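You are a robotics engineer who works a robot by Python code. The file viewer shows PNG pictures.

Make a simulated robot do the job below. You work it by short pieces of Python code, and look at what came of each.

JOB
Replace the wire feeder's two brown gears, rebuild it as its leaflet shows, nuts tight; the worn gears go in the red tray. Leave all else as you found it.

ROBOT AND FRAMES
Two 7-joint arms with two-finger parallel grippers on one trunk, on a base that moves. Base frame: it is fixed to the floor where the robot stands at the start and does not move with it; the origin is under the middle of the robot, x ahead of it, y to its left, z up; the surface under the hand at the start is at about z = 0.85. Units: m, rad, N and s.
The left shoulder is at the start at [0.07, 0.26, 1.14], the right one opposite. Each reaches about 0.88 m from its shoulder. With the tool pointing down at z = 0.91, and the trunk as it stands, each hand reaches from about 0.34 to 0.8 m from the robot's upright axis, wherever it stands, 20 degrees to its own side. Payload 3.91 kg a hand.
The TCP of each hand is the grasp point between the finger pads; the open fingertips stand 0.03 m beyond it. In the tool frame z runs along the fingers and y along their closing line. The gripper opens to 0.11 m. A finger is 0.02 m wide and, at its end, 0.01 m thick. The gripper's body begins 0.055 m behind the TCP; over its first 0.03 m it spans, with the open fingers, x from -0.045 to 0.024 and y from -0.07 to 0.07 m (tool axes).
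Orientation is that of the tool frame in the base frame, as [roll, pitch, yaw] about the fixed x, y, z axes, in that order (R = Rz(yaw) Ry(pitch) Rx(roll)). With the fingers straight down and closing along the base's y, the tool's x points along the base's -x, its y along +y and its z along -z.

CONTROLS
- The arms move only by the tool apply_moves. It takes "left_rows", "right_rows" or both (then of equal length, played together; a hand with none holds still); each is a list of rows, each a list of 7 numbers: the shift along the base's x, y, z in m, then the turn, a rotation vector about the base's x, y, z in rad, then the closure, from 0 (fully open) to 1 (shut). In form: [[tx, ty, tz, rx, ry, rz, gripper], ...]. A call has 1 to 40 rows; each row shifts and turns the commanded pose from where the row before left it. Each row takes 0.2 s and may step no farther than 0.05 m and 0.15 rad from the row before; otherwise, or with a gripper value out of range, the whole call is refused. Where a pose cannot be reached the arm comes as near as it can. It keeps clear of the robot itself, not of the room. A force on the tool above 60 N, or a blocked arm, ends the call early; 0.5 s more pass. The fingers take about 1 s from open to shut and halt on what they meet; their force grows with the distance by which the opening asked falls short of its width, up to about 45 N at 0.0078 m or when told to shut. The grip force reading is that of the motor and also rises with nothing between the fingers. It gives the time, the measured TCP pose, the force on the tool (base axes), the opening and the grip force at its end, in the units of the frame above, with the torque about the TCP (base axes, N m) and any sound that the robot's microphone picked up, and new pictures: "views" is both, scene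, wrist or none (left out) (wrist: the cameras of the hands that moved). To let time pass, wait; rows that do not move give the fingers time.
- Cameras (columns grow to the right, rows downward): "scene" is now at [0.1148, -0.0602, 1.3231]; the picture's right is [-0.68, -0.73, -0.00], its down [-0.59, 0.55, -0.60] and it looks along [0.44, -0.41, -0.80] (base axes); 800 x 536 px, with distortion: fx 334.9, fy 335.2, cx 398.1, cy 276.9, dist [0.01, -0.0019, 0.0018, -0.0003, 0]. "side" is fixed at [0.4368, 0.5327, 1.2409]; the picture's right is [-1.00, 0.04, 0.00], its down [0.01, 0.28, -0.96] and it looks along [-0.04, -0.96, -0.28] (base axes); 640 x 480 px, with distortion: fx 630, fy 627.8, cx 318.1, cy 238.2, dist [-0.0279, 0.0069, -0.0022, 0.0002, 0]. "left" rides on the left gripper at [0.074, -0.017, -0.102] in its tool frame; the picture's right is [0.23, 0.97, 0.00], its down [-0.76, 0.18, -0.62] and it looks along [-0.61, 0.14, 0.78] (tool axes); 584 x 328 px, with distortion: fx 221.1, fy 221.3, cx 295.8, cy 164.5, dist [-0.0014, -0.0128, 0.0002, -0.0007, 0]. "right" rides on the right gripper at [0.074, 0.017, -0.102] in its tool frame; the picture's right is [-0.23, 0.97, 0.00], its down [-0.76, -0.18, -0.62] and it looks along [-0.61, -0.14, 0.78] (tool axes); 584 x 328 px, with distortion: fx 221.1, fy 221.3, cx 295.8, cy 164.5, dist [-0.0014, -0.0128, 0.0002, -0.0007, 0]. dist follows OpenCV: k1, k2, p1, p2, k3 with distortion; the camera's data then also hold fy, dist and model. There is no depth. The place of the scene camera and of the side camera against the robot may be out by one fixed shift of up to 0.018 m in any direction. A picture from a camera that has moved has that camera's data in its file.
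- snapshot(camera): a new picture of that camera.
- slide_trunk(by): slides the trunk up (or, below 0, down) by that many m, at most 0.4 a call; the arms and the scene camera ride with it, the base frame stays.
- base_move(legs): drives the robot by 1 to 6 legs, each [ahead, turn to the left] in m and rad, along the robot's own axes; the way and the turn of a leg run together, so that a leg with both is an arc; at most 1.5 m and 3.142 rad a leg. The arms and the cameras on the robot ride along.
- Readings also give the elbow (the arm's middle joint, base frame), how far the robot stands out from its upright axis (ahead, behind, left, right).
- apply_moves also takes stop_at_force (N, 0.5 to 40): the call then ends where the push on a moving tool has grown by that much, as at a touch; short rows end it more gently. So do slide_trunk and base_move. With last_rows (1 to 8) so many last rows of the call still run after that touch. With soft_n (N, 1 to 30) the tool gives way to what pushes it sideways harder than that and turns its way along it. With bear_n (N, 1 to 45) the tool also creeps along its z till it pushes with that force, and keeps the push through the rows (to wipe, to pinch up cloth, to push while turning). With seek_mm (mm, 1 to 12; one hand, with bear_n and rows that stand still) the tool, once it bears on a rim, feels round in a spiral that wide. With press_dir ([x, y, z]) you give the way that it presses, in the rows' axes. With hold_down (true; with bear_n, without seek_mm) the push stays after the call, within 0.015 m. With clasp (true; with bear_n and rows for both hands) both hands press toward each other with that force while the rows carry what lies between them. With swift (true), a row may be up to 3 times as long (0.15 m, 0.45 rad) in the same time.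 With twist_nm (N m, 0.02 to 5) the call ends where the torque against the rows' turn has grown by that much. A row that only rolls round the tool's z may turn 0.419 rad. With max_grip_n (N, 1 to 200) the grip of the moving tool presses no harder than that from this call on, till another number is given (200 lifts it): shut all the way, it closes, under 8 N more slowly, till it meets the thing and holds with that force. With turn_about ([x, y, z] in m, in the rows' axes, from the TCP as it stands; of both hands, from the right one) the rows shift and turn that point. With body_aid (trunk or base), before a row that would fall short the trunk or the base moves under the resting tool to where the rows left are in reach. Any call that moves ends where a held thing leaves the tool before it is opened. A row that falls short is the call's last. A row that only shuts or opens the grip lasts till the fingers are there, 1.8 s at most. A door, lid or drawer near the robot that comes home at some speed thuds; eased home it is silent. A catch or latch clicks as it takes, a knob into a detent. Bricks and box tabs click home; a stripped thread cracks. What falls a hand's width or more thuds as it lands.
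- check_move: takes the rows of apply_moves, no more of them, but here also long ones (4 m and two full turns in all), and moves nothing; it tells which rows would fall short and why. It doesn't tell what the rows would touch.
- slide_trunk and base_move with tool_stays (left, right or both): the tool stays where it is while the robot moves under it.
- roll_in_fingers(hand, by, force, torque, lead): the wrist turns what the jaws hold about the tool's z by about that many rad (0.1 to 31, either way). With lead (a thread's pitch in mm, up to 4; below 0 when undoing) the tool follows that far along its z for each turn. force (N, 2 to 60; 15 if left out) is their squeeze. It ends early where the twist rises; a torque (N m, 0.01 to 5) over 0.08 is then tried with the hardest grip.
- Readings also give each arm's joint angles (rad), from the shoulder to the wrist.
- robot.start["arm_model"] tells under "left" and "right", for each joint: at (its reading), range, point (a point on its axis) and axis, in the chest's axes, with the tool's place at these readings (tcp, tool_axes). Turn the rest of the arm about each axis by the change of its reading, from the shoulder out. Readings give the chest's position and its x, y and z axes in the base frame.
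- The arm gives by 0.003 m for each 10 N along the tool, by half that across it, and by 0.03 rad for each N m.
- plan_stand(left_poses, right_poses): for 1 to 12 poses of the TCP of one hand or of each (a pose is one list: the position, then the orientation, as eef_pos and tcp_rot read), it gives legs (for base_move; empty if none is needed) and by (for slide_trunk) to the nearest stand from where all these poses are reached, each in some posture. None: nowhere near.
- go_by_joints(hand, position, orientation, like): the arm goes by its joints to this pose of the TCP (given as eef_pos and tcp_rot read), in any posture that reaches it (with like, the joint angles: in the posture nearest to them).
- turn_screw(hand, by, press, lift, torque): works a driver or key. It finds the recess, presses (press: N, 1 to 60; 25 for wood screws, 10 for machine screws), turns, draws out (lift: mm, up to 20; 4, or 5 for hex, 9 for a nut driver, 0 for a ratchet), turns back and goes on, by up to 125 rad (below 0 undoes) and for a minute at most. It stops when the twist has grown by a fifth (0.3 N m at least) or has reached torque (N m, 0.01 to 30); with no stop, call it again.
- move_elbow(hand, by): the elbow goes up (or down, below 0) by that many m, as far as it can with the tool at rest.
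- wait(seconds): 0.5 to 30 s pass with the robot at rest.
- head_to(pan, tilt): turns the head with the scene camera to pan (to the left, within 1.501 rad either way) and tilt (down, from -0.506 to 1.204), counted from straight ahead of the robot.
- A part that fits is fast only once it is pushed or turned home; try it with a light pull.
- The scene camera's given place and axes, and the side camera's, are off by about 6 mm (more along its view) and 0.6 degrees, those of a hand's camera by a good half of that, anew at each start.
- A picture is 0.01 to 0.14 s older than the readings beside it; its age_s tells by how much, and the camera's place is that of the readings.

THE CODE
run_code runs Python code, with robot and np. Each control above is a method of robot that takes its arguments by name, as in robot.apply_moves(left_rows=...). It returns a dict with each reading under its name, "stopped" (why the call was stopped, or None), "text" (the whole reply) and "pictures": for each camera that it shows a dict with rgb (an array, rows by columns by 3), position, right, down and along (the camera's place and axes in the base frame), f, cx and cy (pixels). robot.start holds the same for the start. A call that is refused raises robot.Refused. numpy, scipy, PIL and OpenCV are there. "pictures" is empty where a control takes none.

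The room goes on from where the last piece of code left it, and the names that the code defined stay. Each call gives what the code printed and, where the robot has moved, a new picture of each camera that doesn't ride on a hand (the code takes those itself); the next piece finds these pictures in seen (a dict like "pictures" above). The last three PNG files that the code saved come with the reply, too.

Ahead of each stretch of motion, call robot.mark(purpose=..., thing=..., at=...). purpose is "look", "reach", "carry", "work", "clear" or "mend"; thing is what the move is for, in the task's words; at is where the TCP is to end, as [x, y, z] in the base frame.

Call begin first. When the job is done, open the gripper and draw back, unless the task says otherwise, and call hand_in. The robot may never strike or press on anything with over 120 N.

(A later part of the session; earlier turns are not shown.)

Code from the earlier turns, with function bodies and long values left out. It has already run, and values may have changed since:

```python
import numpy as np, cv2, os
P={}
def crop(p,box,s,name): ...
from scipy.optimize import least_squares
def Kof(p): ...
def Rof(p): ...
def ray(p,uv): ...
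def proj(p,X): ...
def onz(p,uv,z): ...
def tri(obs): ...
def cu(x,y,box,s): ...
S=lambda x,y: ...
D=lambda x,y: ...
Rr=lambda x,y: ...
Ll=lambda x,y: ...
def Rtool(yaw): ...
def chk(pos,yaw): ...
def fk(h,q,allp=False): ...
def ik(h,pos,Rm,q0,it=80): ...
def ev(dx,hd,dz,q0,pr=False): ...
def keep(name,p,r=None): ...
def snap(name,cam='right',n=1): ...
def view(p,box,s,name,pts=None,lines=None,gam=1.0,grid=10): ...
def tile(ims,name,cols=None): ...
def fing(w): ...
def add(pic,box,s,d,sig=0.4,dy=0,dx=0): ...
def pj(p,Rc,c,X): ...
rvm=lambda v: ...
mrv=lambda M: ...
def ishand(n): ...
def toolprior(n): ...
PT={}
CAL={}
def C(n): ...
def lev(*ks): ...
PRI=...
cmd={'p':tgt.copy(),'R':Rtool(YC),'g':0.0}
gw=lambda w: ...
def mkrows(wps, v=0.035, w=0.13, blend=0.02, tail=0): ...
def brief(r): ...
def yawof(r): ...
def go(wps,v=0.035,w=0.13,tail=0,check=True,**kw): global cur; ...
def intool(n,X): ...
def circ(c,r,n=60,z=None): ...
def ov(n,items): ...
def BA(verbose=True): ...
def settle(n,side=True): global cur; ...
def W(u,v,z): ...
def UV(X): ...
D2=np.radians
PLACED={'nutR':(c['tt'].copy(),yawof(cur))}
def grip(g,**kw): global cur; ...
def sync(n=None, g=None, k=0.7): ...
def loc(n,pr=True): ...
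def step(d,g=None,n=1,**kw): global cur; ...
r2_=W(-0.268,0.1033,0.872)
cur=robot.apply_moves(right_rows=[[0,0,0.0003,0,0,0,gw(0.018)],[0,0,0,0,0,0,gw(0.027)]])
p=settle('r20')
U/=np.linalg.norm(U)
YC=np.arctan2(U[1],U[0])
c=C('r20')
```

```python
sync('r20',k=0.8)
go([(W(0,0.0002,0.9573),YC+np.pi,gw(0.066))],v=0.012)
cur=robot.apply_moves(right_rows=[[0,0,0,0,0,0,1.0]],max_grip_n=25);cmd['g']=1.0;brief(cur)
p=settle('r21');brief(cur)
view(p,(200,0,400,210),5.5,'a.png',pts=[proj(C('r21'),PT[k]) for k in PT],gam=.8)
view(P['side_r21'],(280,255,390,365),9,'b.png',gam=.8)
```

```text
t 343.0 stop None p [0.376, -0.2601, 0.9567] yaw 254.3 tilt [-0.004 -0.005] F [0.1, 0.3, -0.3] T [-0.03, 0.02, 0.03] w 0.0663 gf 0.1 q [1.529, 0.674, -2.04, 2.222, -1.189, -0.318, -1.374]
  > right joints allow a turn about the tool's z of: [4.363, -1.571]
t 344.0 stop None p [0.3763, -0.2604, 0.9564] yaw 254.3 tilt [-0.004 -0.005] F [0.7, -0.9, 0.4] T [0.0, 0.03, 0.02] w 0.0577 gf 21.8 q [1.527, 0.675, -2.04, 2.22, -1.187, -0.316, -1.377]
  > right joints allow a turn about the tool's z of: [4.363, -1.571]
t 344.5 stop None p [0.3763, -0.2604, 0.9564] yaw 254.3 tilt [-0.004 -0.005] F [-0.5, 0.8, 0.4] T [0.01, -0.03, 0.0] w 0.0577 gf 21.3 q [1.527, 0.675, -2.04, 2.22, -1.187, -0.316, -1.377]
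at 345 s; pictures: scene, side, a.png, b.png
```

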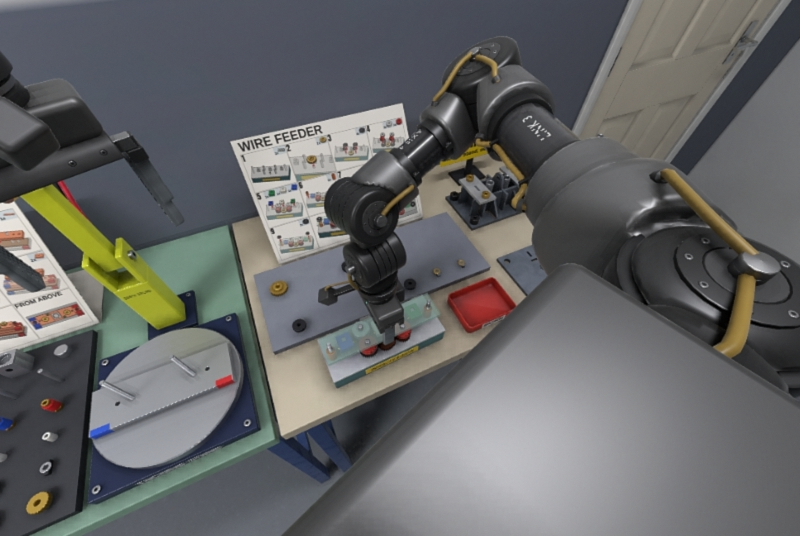

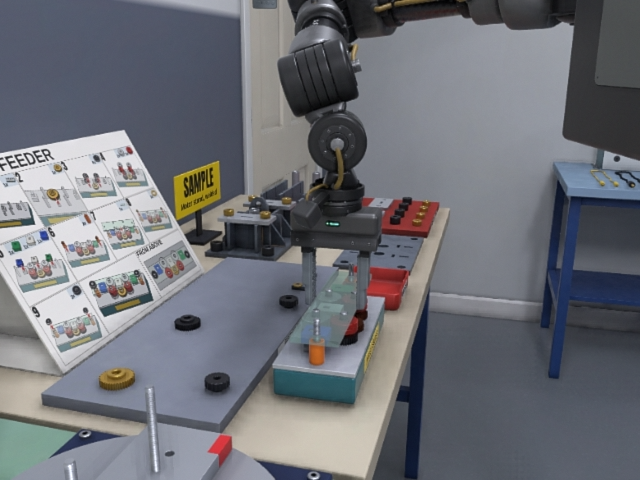

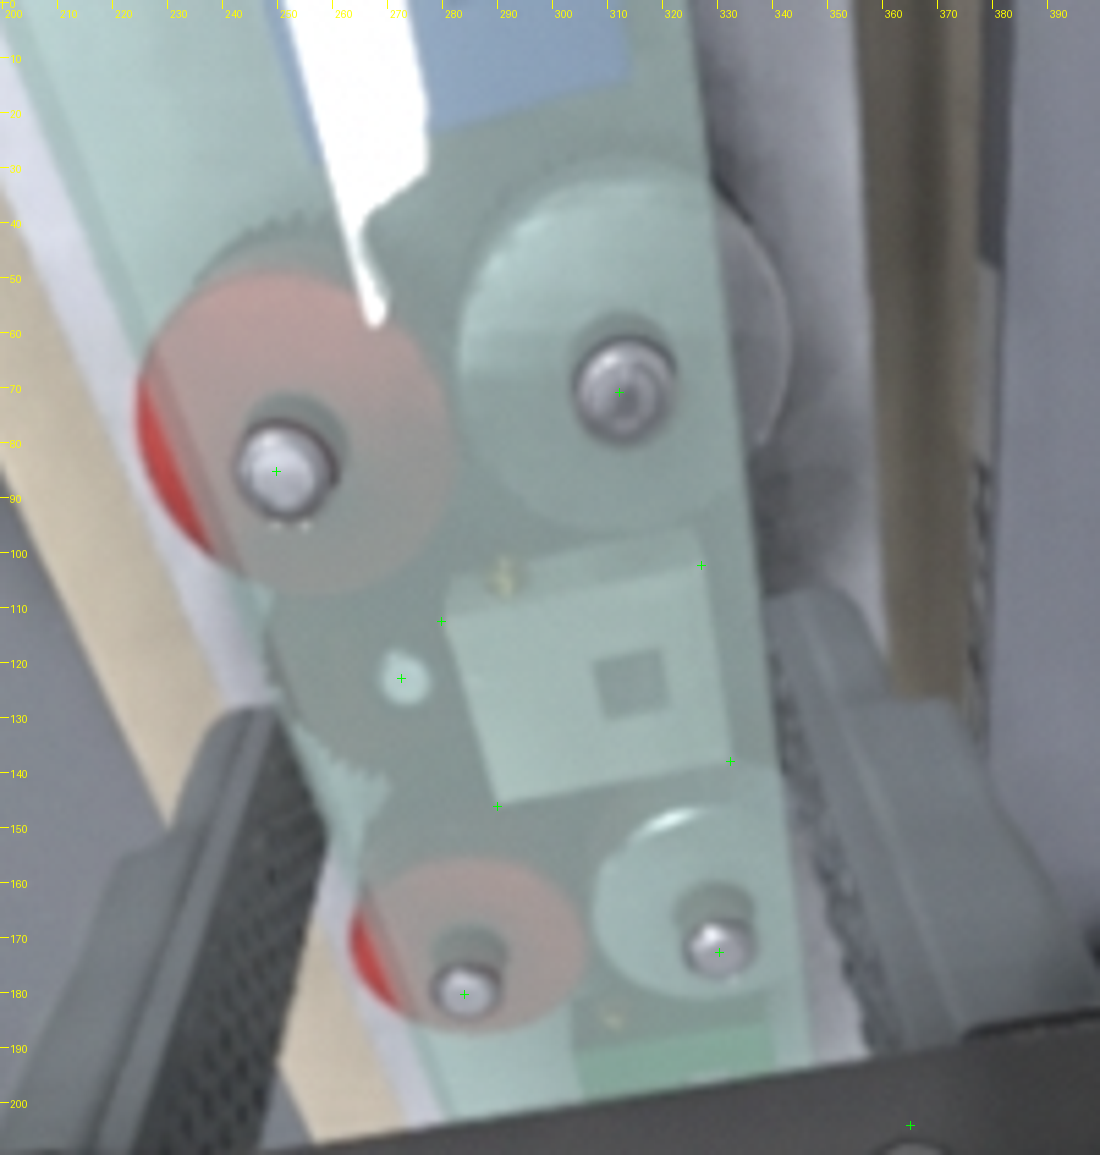

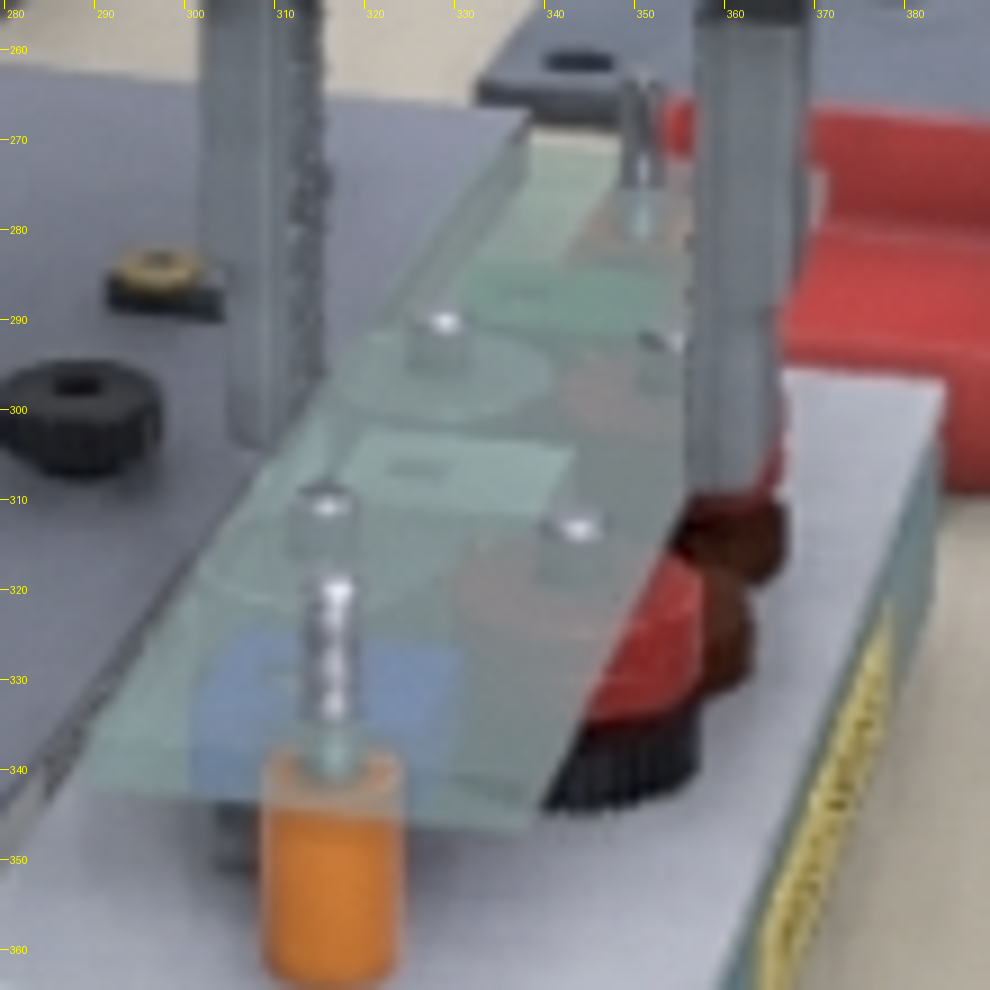

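```python
add('r21',(200,0),5.5,dict(FL=(281,470),BL=(624,393),FR=(467,992),BR=(719,950),pin=(405,678),wFL=(446,620),wBL=(704,565),wBR=(732,760),wFR=(499,805)),sig=0.4)
loc('r21');COV=(C('r21')['tt'].copy(),C('r21')['Rt'].copy());print(UV(COV[0]))
CV=W(-0.17,0.19,0.891)
robot.mark(purpose='carry',thing='clear cover to the mat',at=CV.tolist())
go([(cmd['p']+[0,0,0.034],None,None)],v=0.004,stop_at_force=8)
p=settle('r22');brief(cur)
view(p,(200,0,400,210),5.5,'a.png',pts=[proj(C('r22'),PT[k]) for k in PT],gam=.8)
view(P['side_r22'],(280,235,390,365),8,'b.png',gam=.8)
```

```text
r21 d [-0.3  0.3  0.5 -0.   0.1  0.2] res {'FL': [-0.0, 0.2], 'BL': [-0.1, -0.2], 'FR': [-0.0, 0.2], 'BR': [0.4, 0.2], 'pin': [-0.1, -0.1], 'wFL': [-0.3, 0.0], 'wBL': [-0.0, -0.0], 'wBR': [0.0, -0.0], 'wFR': [0.1, -0.1]} tt [ 0.3762 -0.2601  0.9565] cmd [ 0.3761 -0.2606  0.9573]
[0.0005 0.0002 0.9565]
t 347.0 stop None p [0.3757, -0.2605, 0.9909] yaw 254.3 tilt [-0.004 -0.003] F [-0.2, -0.4, -1.7] T [0.04, -0.01, -0.02] w 0.0577 gf 21.3 q [1.607, 0.688, -2.011, 2.29, -1.234, -0.244, -1.312]
  > right joints allow a turn about the tool's z of: [4.189, -1.571]
t 347.5 stop None p [0.3757, -0.2606, 0.9907] yaw 254.3 tilt [-0.004 -0.003] F [0.1, -0.3, -0.8] T [0.02, 0.0, -0.03] w 0.0577 gf 21.4 q [1.607, 0.686, -2.011, 2.288, -1.234, -0.244, -1.312]
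at 348 s; pictures: scene, side, a.png, b.png
```

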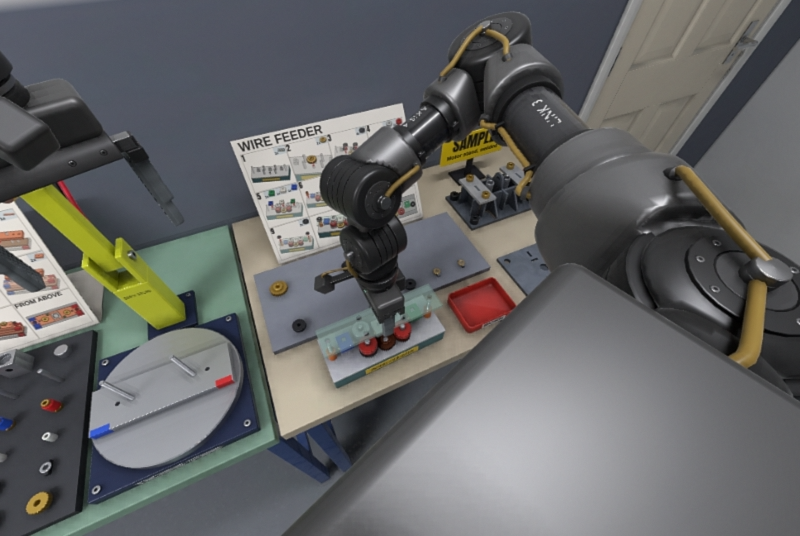

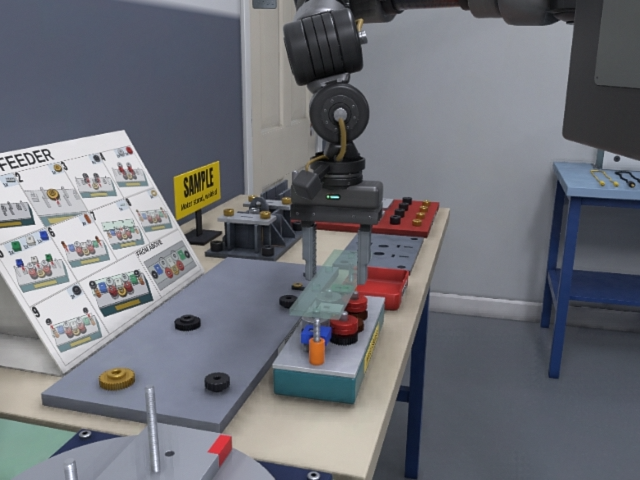

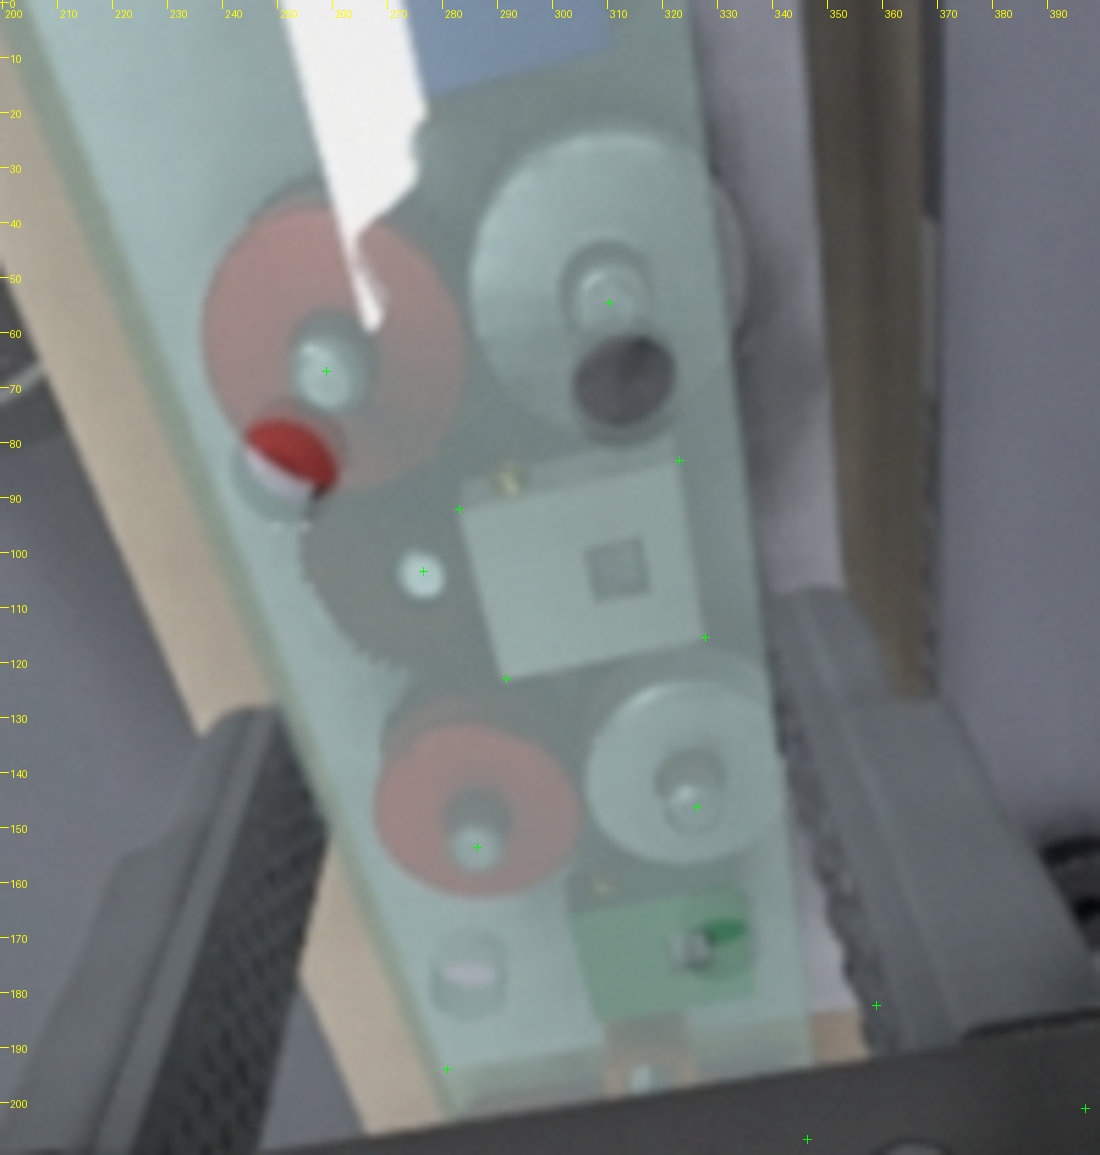

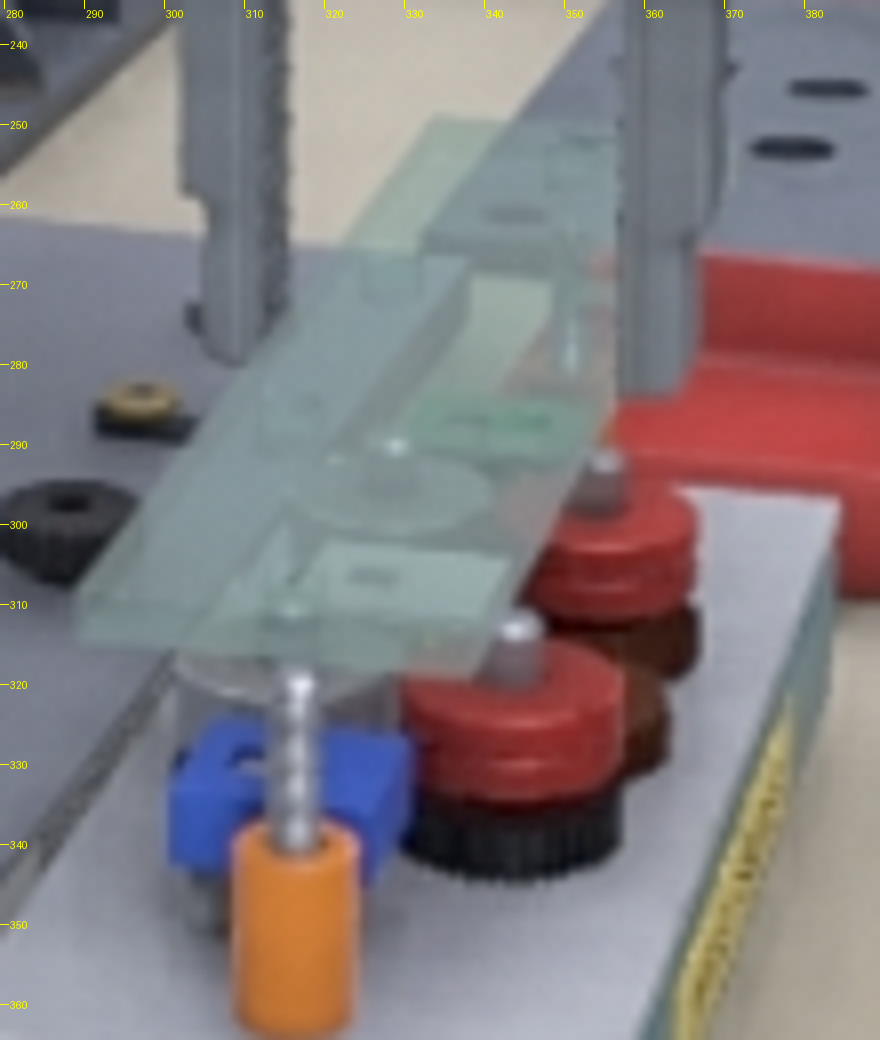

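```python
go([(W(-0.03,0.05,0.997),None,None),(W(-0.13,0.16,0.975),None,None),(W(-0.17,0.19,0.935),None,None),(W(-0.17,0.19,0.902),None,None)],v=0.03)
go([(W(-0.17,0.19,0.891),None,None)],v=0.0015,stop_at_force=3)
p=settle('r23');brief(cur)
view(p,(0,0,584,230),2.5,'a.png',gam=.8)
view(P['side_r23'],(150,230,350,350),6,'b.png',gam=.8)
```

```text
t 350.4 stop None p [0.5131, -0.4764, 0.9014] yaw 254.3 tilt [-0.004 -0.003] F [0.3, -0.1, -2.4] T [0.04, -0.01, -0.01] w 0.0577 gf 21.1 q [1.477, 0.883, -2.108, 1.381, -0.965, 0.049, -2.339]
  > right joints allow a turn about the tool's z of: [5.585, -0.698]
t 351.8 stop stopped in row 5 (right hand): the force on the tool changed by as much as was asked; the commanded pose now lies on the row's line, as far along as the tool got p [0.5119, -0.4758, 0.8982] yaw 254.3 tilt [-0.004 -0.003] F [-0.2, 0.1, -0.5] T [0.03, -0.01, 0.01] w 0.0577 gf 21.2 q [1.47, 0.881, -2.107, 1.377, -0.96, 0.047, -2.339]
  > right joints allow a turn about the tool's z of: [5.585, -0.698]
  > stopped in row 5 (right hand): the force on the tool changed by as much as was asked; the commanded pose now lies on the row's line, as far along as the tool got
t 352.3 stop None p [0.5119, -0.4758, 0.8983] yaw 254.3 tilt [-0.004 -0.003] F [0.1, -0.6, -1.3] T [0.0, 0.01, -0.02] w 0.0577 gf 21.7 q [1.47, 0.881, -2.107, 1.377, -0.96, 0.047, -2.339]
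at 352 s; pictures: scene, side, a.png, b.png
```

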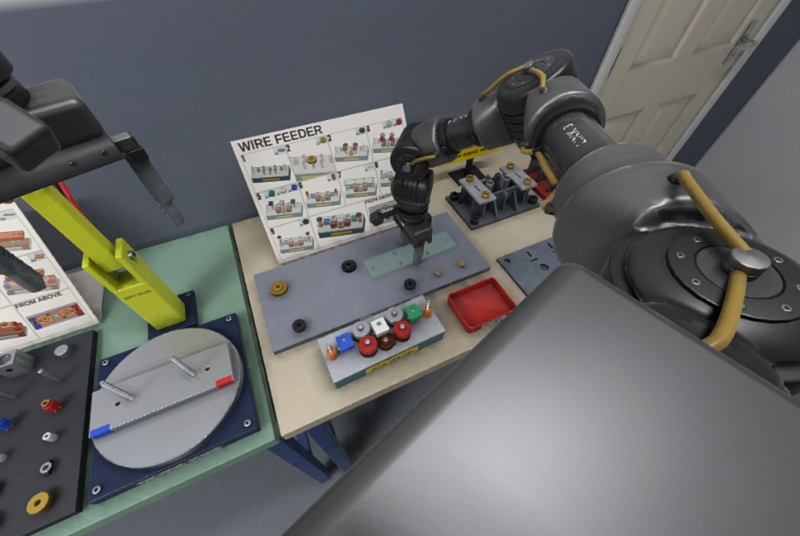

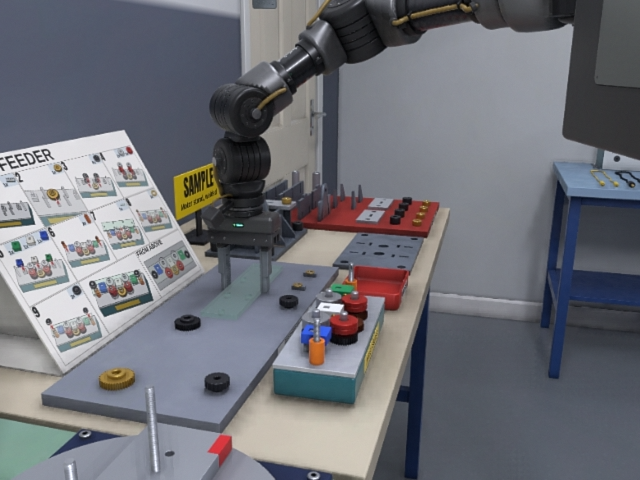

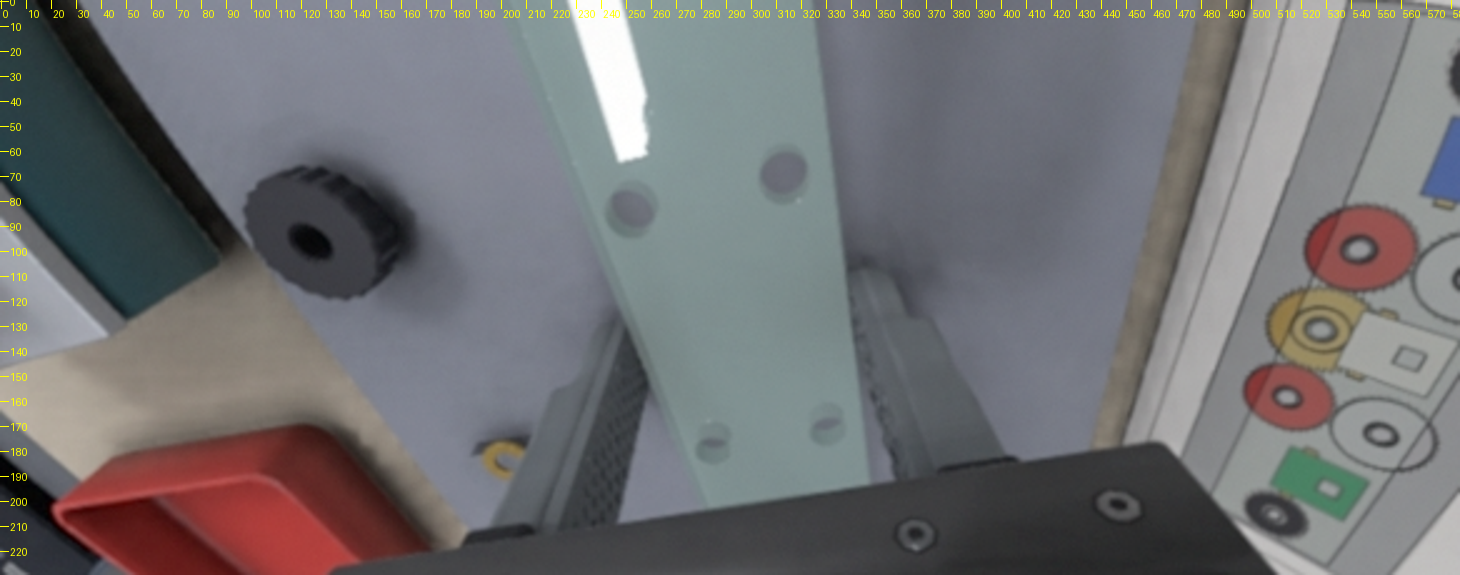

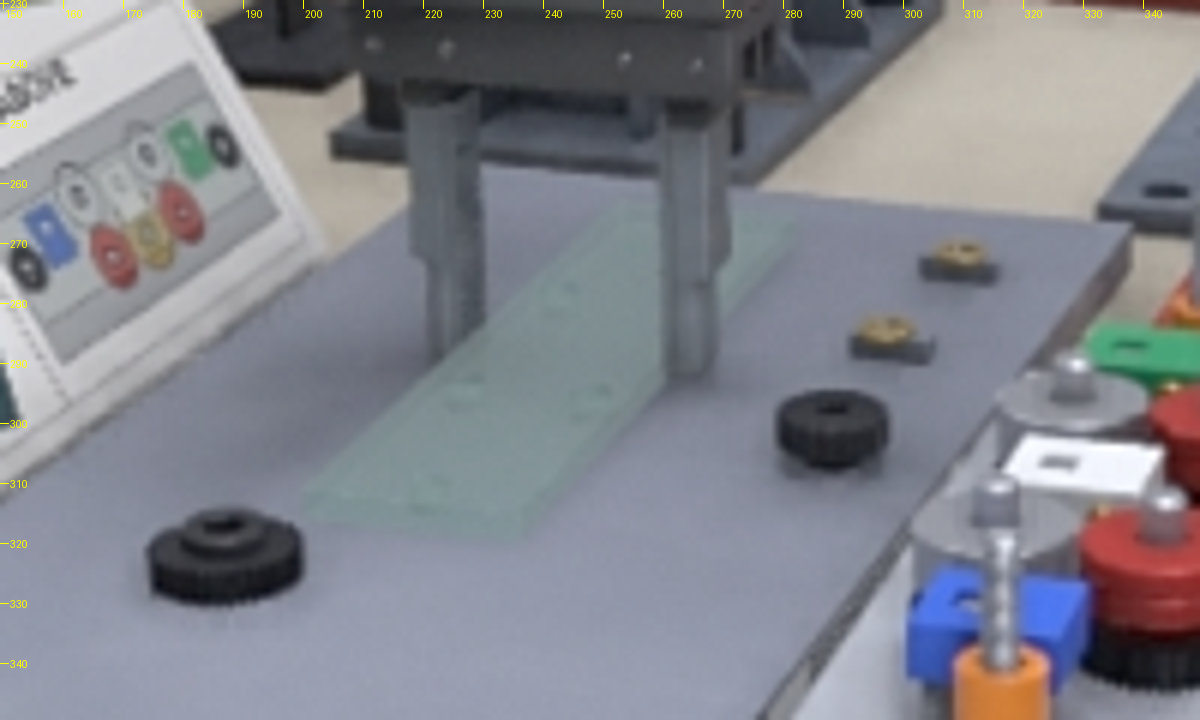

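```python
view(p,(480,30,584,230),5.5,'a.png',gam=1)
view(P['side_r23'],(295,255,385,375),9,'b.png',gam=.7)
snap('scene23','scene')
view(P['scene23'],(310,290,450,380),9,'c.png',gam=.7)
```

```text
at 352 s; pictures: a.png, b.png, c.png
```

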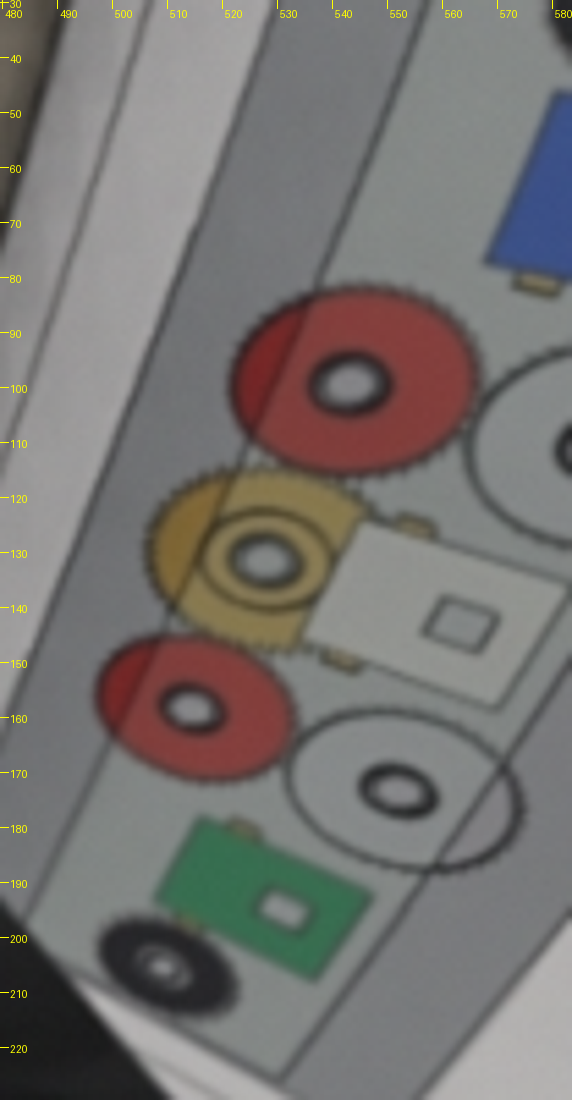

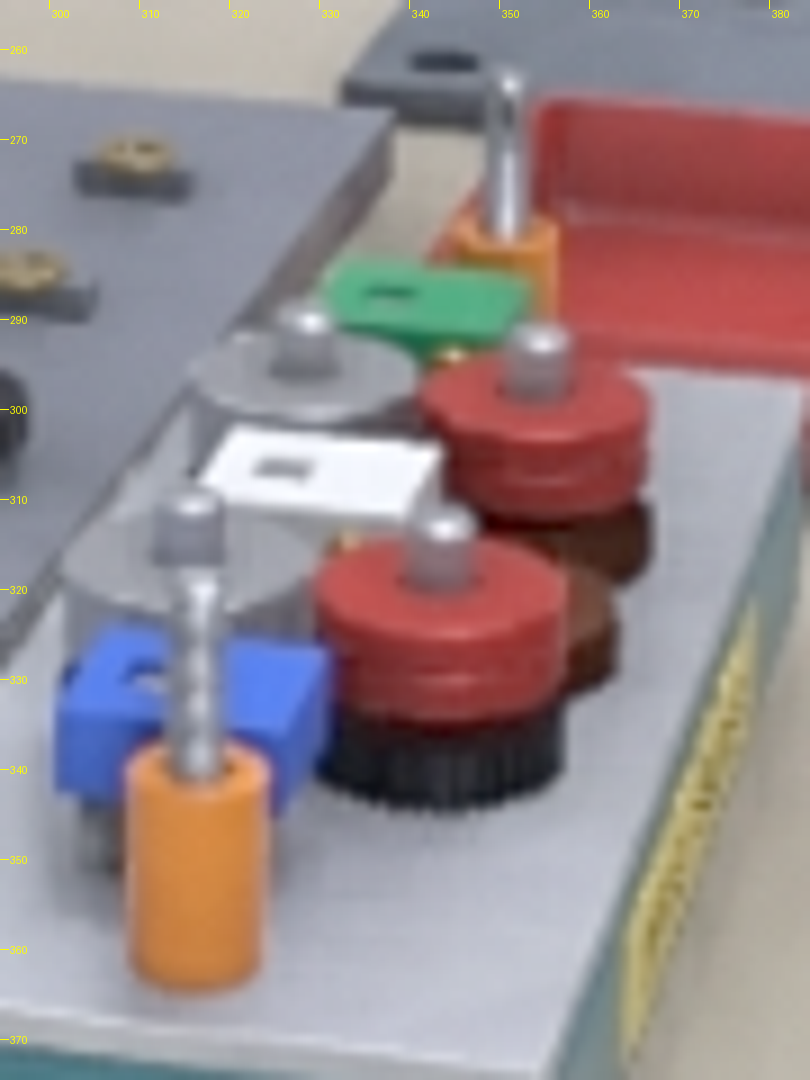

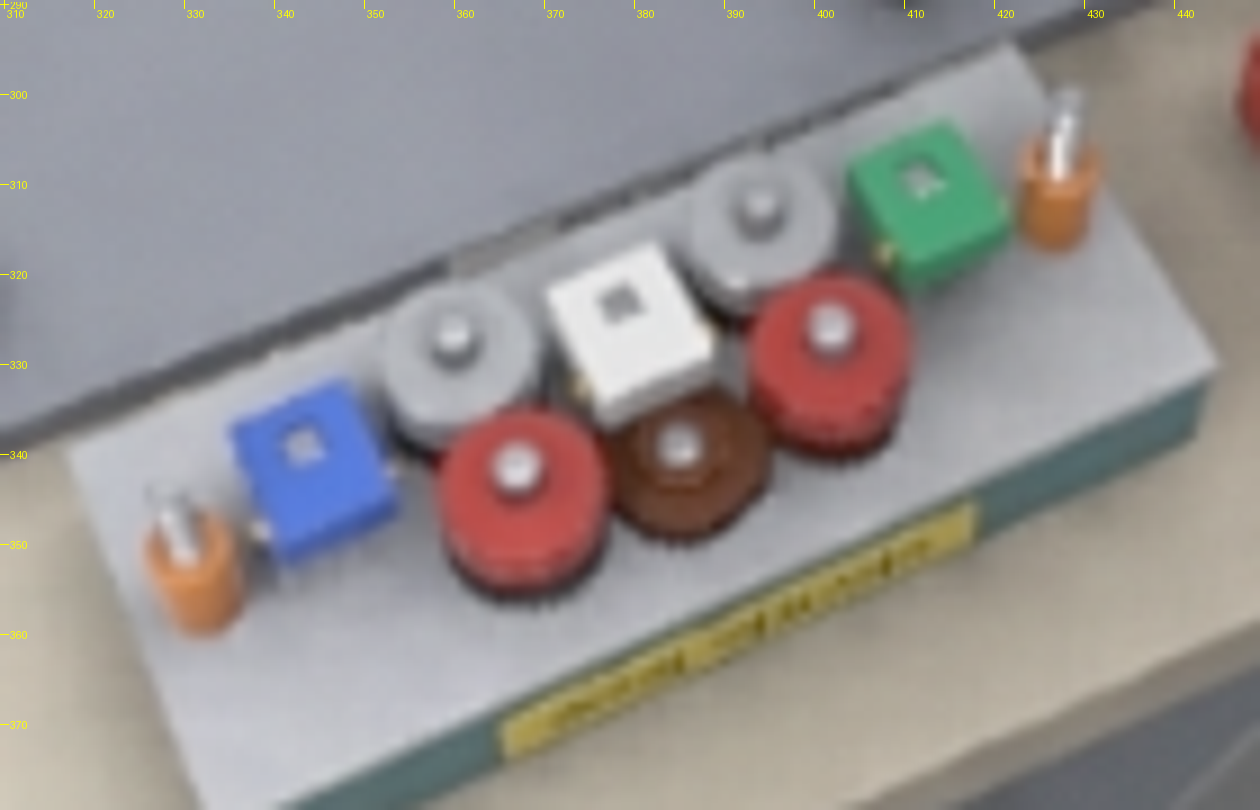

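```python
sync('r23',k=0);PLACED['cover']=(cmd['p'].copy(),yawof(cur))
robot.mark(purpose='clear',thing='clear cover',at=[*CV[:2],0.93])
grip(gw(0.067))
robot.mark(purpose='reach',thing='white wire guide',at=W(0,0.008,0.942).tolist())
go([(cmd['p']+[0,0,0.02],None,None),(W(-0.12,0.14,0.965),None,gw(0.06)),(W(-0.015,0.03,0.985),None,gw(0.041)),(W(0,0.008,0.972),YC+np.pi,None),(W(0,0.008,0.962),None,None)],v=0.035)
p=settle('r24');brief(cur)
view(p,(200,10,400,210),6,'a.png',pts=[proj(C('r24'),PT[k]) for k in PT],gam=.7)
```

```text
t 353.1 stop None p [0.5121, -0.476, 0.8979] yaw 254.3 tilt [-0.004 -0.003] F [-0.1, -0.4, -0.9] T [0.01, -0.02, -0.01] w 0.0677 gf 0.0 q [1.468, 0.88, -2.107, 1.374, -0.958, 0.049, -2.34]
  > right joints allow a turn about the tool's z of: [5.585, -0.698]
t 356.0 stop None p [0.3826, -0.263, 0.9625] yaw 254.1 tilt [0.    0.002] F [-0.2, -0.5, -0.6] T [-0.01, 0.03, 0.0] w 0.0416 gf 0.0 q [1.534, 0.695, -2.009, 2.215, -1.206, -0.295, -1.393]
  > right joints allow a turn about the tool's z of: [4.363, -1.571]
t 356.5 stop None p [0.3827, -0.2635, 0.9622] yaw 254.1 tilt [0.001 0.004] F [0.4, -0.7, -0.3] T [0.01, 0.0, 0.0] w 0.0416 gf 0.0 q [1.534, 0.696, -2.009, 2.215, -1.206, -0.295, -1.395]
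at 356 s; pictures: scene, side, a.png
```

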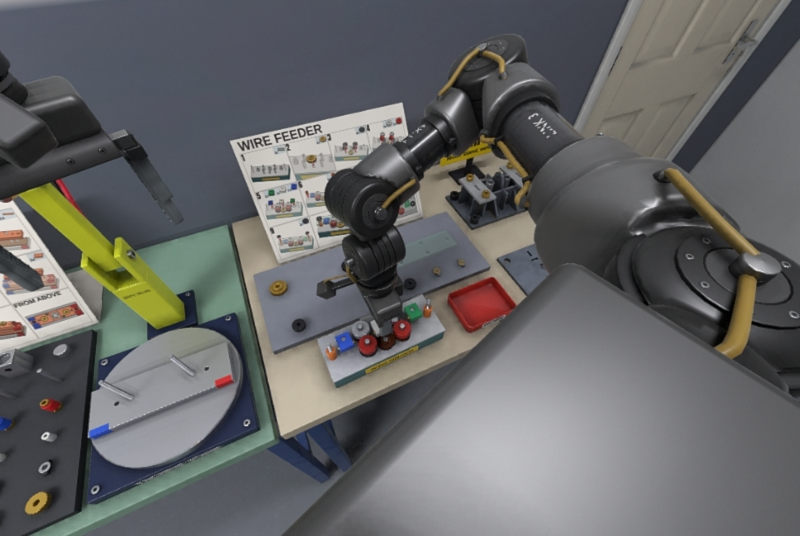

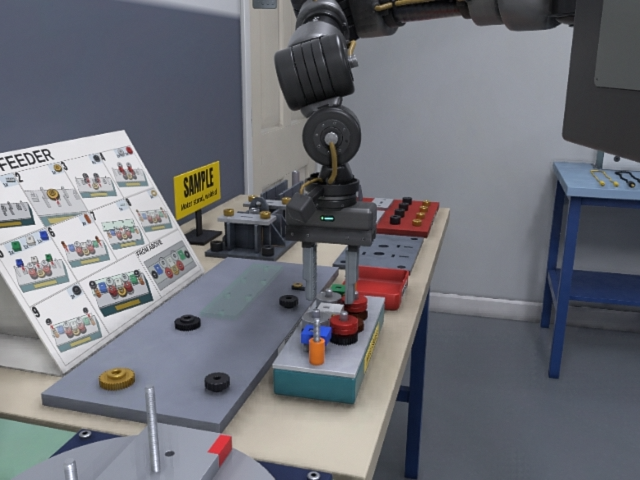

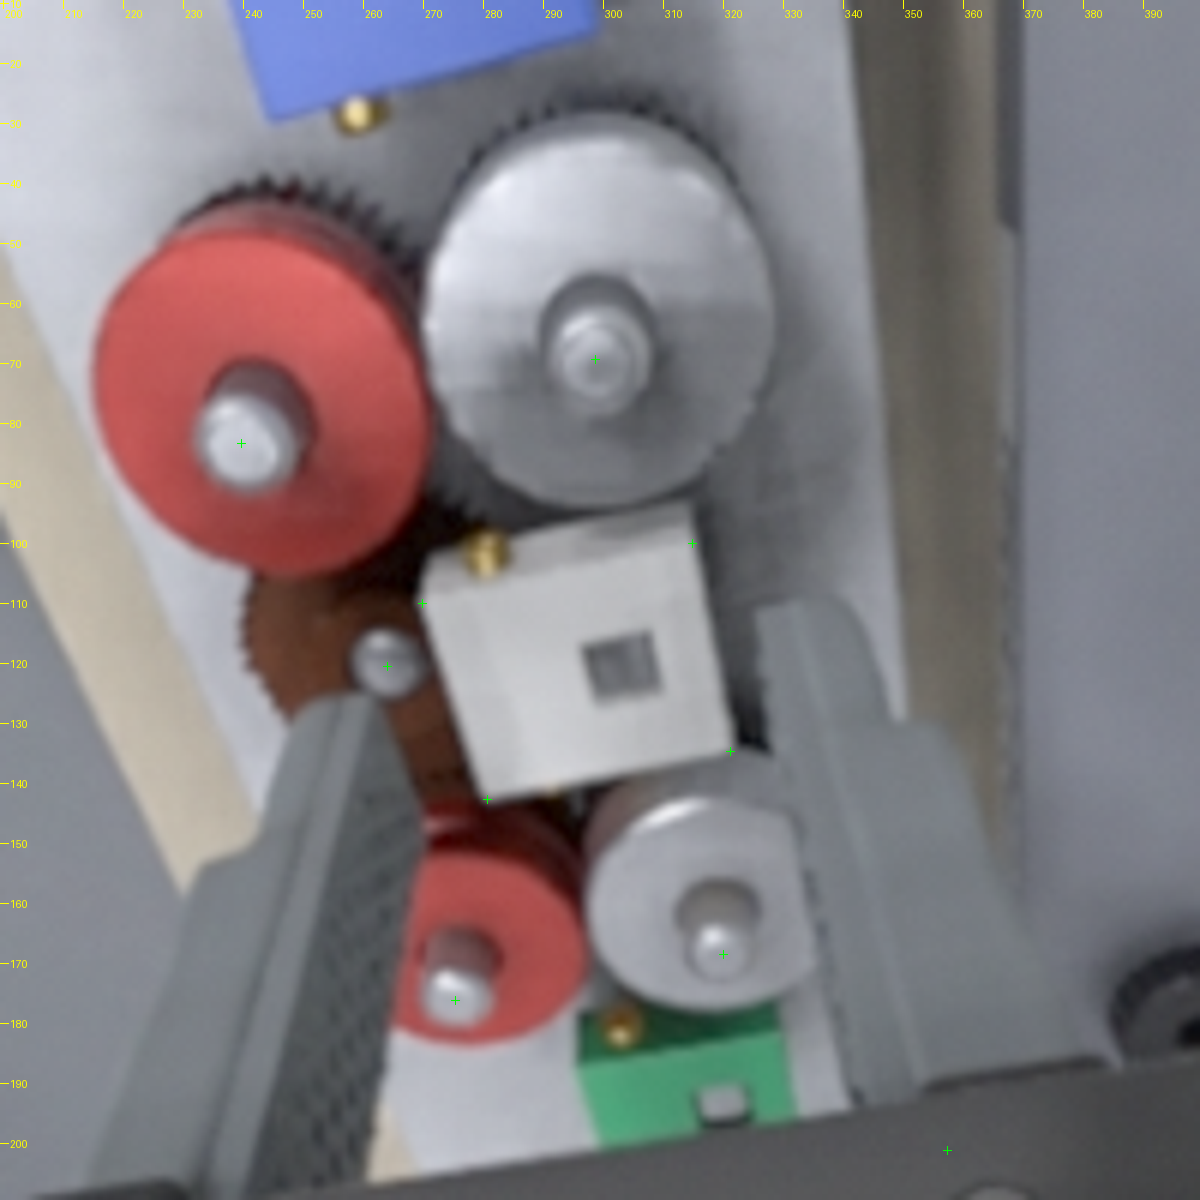

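```python
from scipy.ndimage import map_coordinates, gaussian_filter
add('r24',(200,10),6,dict(FL=(241,443),BL=(597,361),FR=(457,998),BR=(721,951),pin=(388,663),wFL=(419,600),wBL=(696,542),wBR=(735,751),wFR=(486,803)),sig=0.4)
loc('r24')
def edgepts(n,curve,rad=2.5,ch=None,sign=0,minq=4):
    # sub-pixel edges along the normals of a projected curve; returns index,uv,normal
    uv=proj(C(n),curve);im=P[n]['rgb'].astype(float)
    t=np.gradient(uv,axis=0);t/=np.linalg.norm(t,axis=1)[:,None];nr=np.c_[t[:,1],-t[:,0]]
    s=np.arange(-rad-1,rad+1.01,0.1);out=[]
    for i in range(len(uv)):
        if not(3<uv[i,0]<im.shape[1]-4 and 3<uv[i,1]<im.shape[0]-4): continue
        pr=0
        for o in(-.7,0,.7):
            q=uv[i]+s[:,None]*nr[i]+o*t[i]
            pr=pr+np.stack([map_coordinates(im[...,k],[q[:,1],q[:,0]],order=3 if False else 1) for k in range(3)],1)/3
        g=np.gradient(gaussian_filter(pr,(5,0)),0.1,axis=0)
        m=np.linalg.norm(g,axis=1) if ch is None else g@np.array(ch,float)
        if ch is not None and sign==0: m=np.abs(m)
        elif ch is not None: m=m*sign
        j=10+np.argmax(m[10:-10])
        if m[j]>minq and 10<j<len(s)-11: out.append((i,uv[i]+s[j]*nr[i],nr[i]))
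    return out
def fitcurve(ns,fn,x0,rad=2.5,prior=None,draw=None,**kw):
    # fn(x,n)-> list of 3D polylines
    x=np.array(x0,float)
    for it_ in range(3):
        Ed={n:[edgepts(n,cv,rad if it_==0 else min(rad,1.5),**kw) for cv in fn(x,n)] for n in ns};Cs={n:C(n) for n in ns}
        def f(x):
            r=[]
            for n in ns:
                for cv,e in zip(fn(x,n),Ed[n]):
                    if e:
                        uv=np.atleast_2d(proj(Cs[n],cv[[a[0] for a in e]]));r.append(((uv-np.array([a[1] for a in e]))*np.array([a[2] for a in e])).sum(1)/0.3)
            if prior: r.append(np.atleast_1d(prior(x)))
            return np.concatenate(r)
        s=least_squares(f,x,loss='cauchy',x_scale=1e-3);x=s.x
    print('fit',x,'n',len(s.fun),'mad px',round(np.median(np.abs(s.fun))*0.3,2))
    return x
def arc(u,v,z,r,a0=0,a1=360,n=48):
    t=np.radians(np.linspace(a0,a1,n));return np.array([W(u+r*np.cos(a),v+r*np.sin(a),z) for a in t])
uFL,vFL=UV(PT['FL'])[:2];uFR,vFR=UV(PT['FR'])[:2]
x=fitcurve(['r24'],lambda x,n:[arc(x[0],x[1],x[2],x[3],100,330)],[uFL,vFL,0.922,0.0178],prior=lambda x:[(x[0]-uFL)/1e-4,(x[1]-vFL)/1e-4]);RO=x
x2=fitcurve(['r24'],lambda x,n:[arc(x[0],x[1],x[2],x[3],0,360)],[0.038,0.018,0.922,0.0178],prior=lambda x:[(x[0]-0.0379)/1e-4,(x[1]-0.018)/1e-4])
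L=[arc(*RO),arc(*x2),arc(0,-0.0185,0.9035,0.021),arc(0,-0.0185,0.9035,0.01875),arc(0,-0.0185,0.907,0.010),arc(uFL,vFL,0.9035,0.019),arc(uFL,vFL,0.8942,0.019),arc(uFL,vFL,0.9075,RO[3])]
view(p,(205,20,345,160),8,'a.png',lines=ov('r24',L),gam=.55)
view(p,(205,20,345,160),8,'b.png',gam=.5)
```

```text
r24 d [-0.1 -0.1  0.1 -0.2  0.1  0.1] res {'FL': [0.1, -0.1], 'BL': [-0.2, -0.5], 'FR': [-0.2, 0.3], 'BR': [0.4, 0.4], 'pin': [0.0, 0.4], 'wFL': [0.6, 0.3], 'wBL': [-0.5, 0.0], 'wBR': [-0.7, -0.2], 'wFR': [0.3, -0.7]} tt [ 0.3833 -0.2631  0.9627] cmd [ 0.3836 -0.2627  0.962 ]
fit [ 0.0377 -0.0183  0.9217  0.0178] n 50 mad px 0.1
fit [0.0379 0.0183 0.924  0.0174] n 48 mad px 0.22
at 356 s; pictures: a.png, b.png
```

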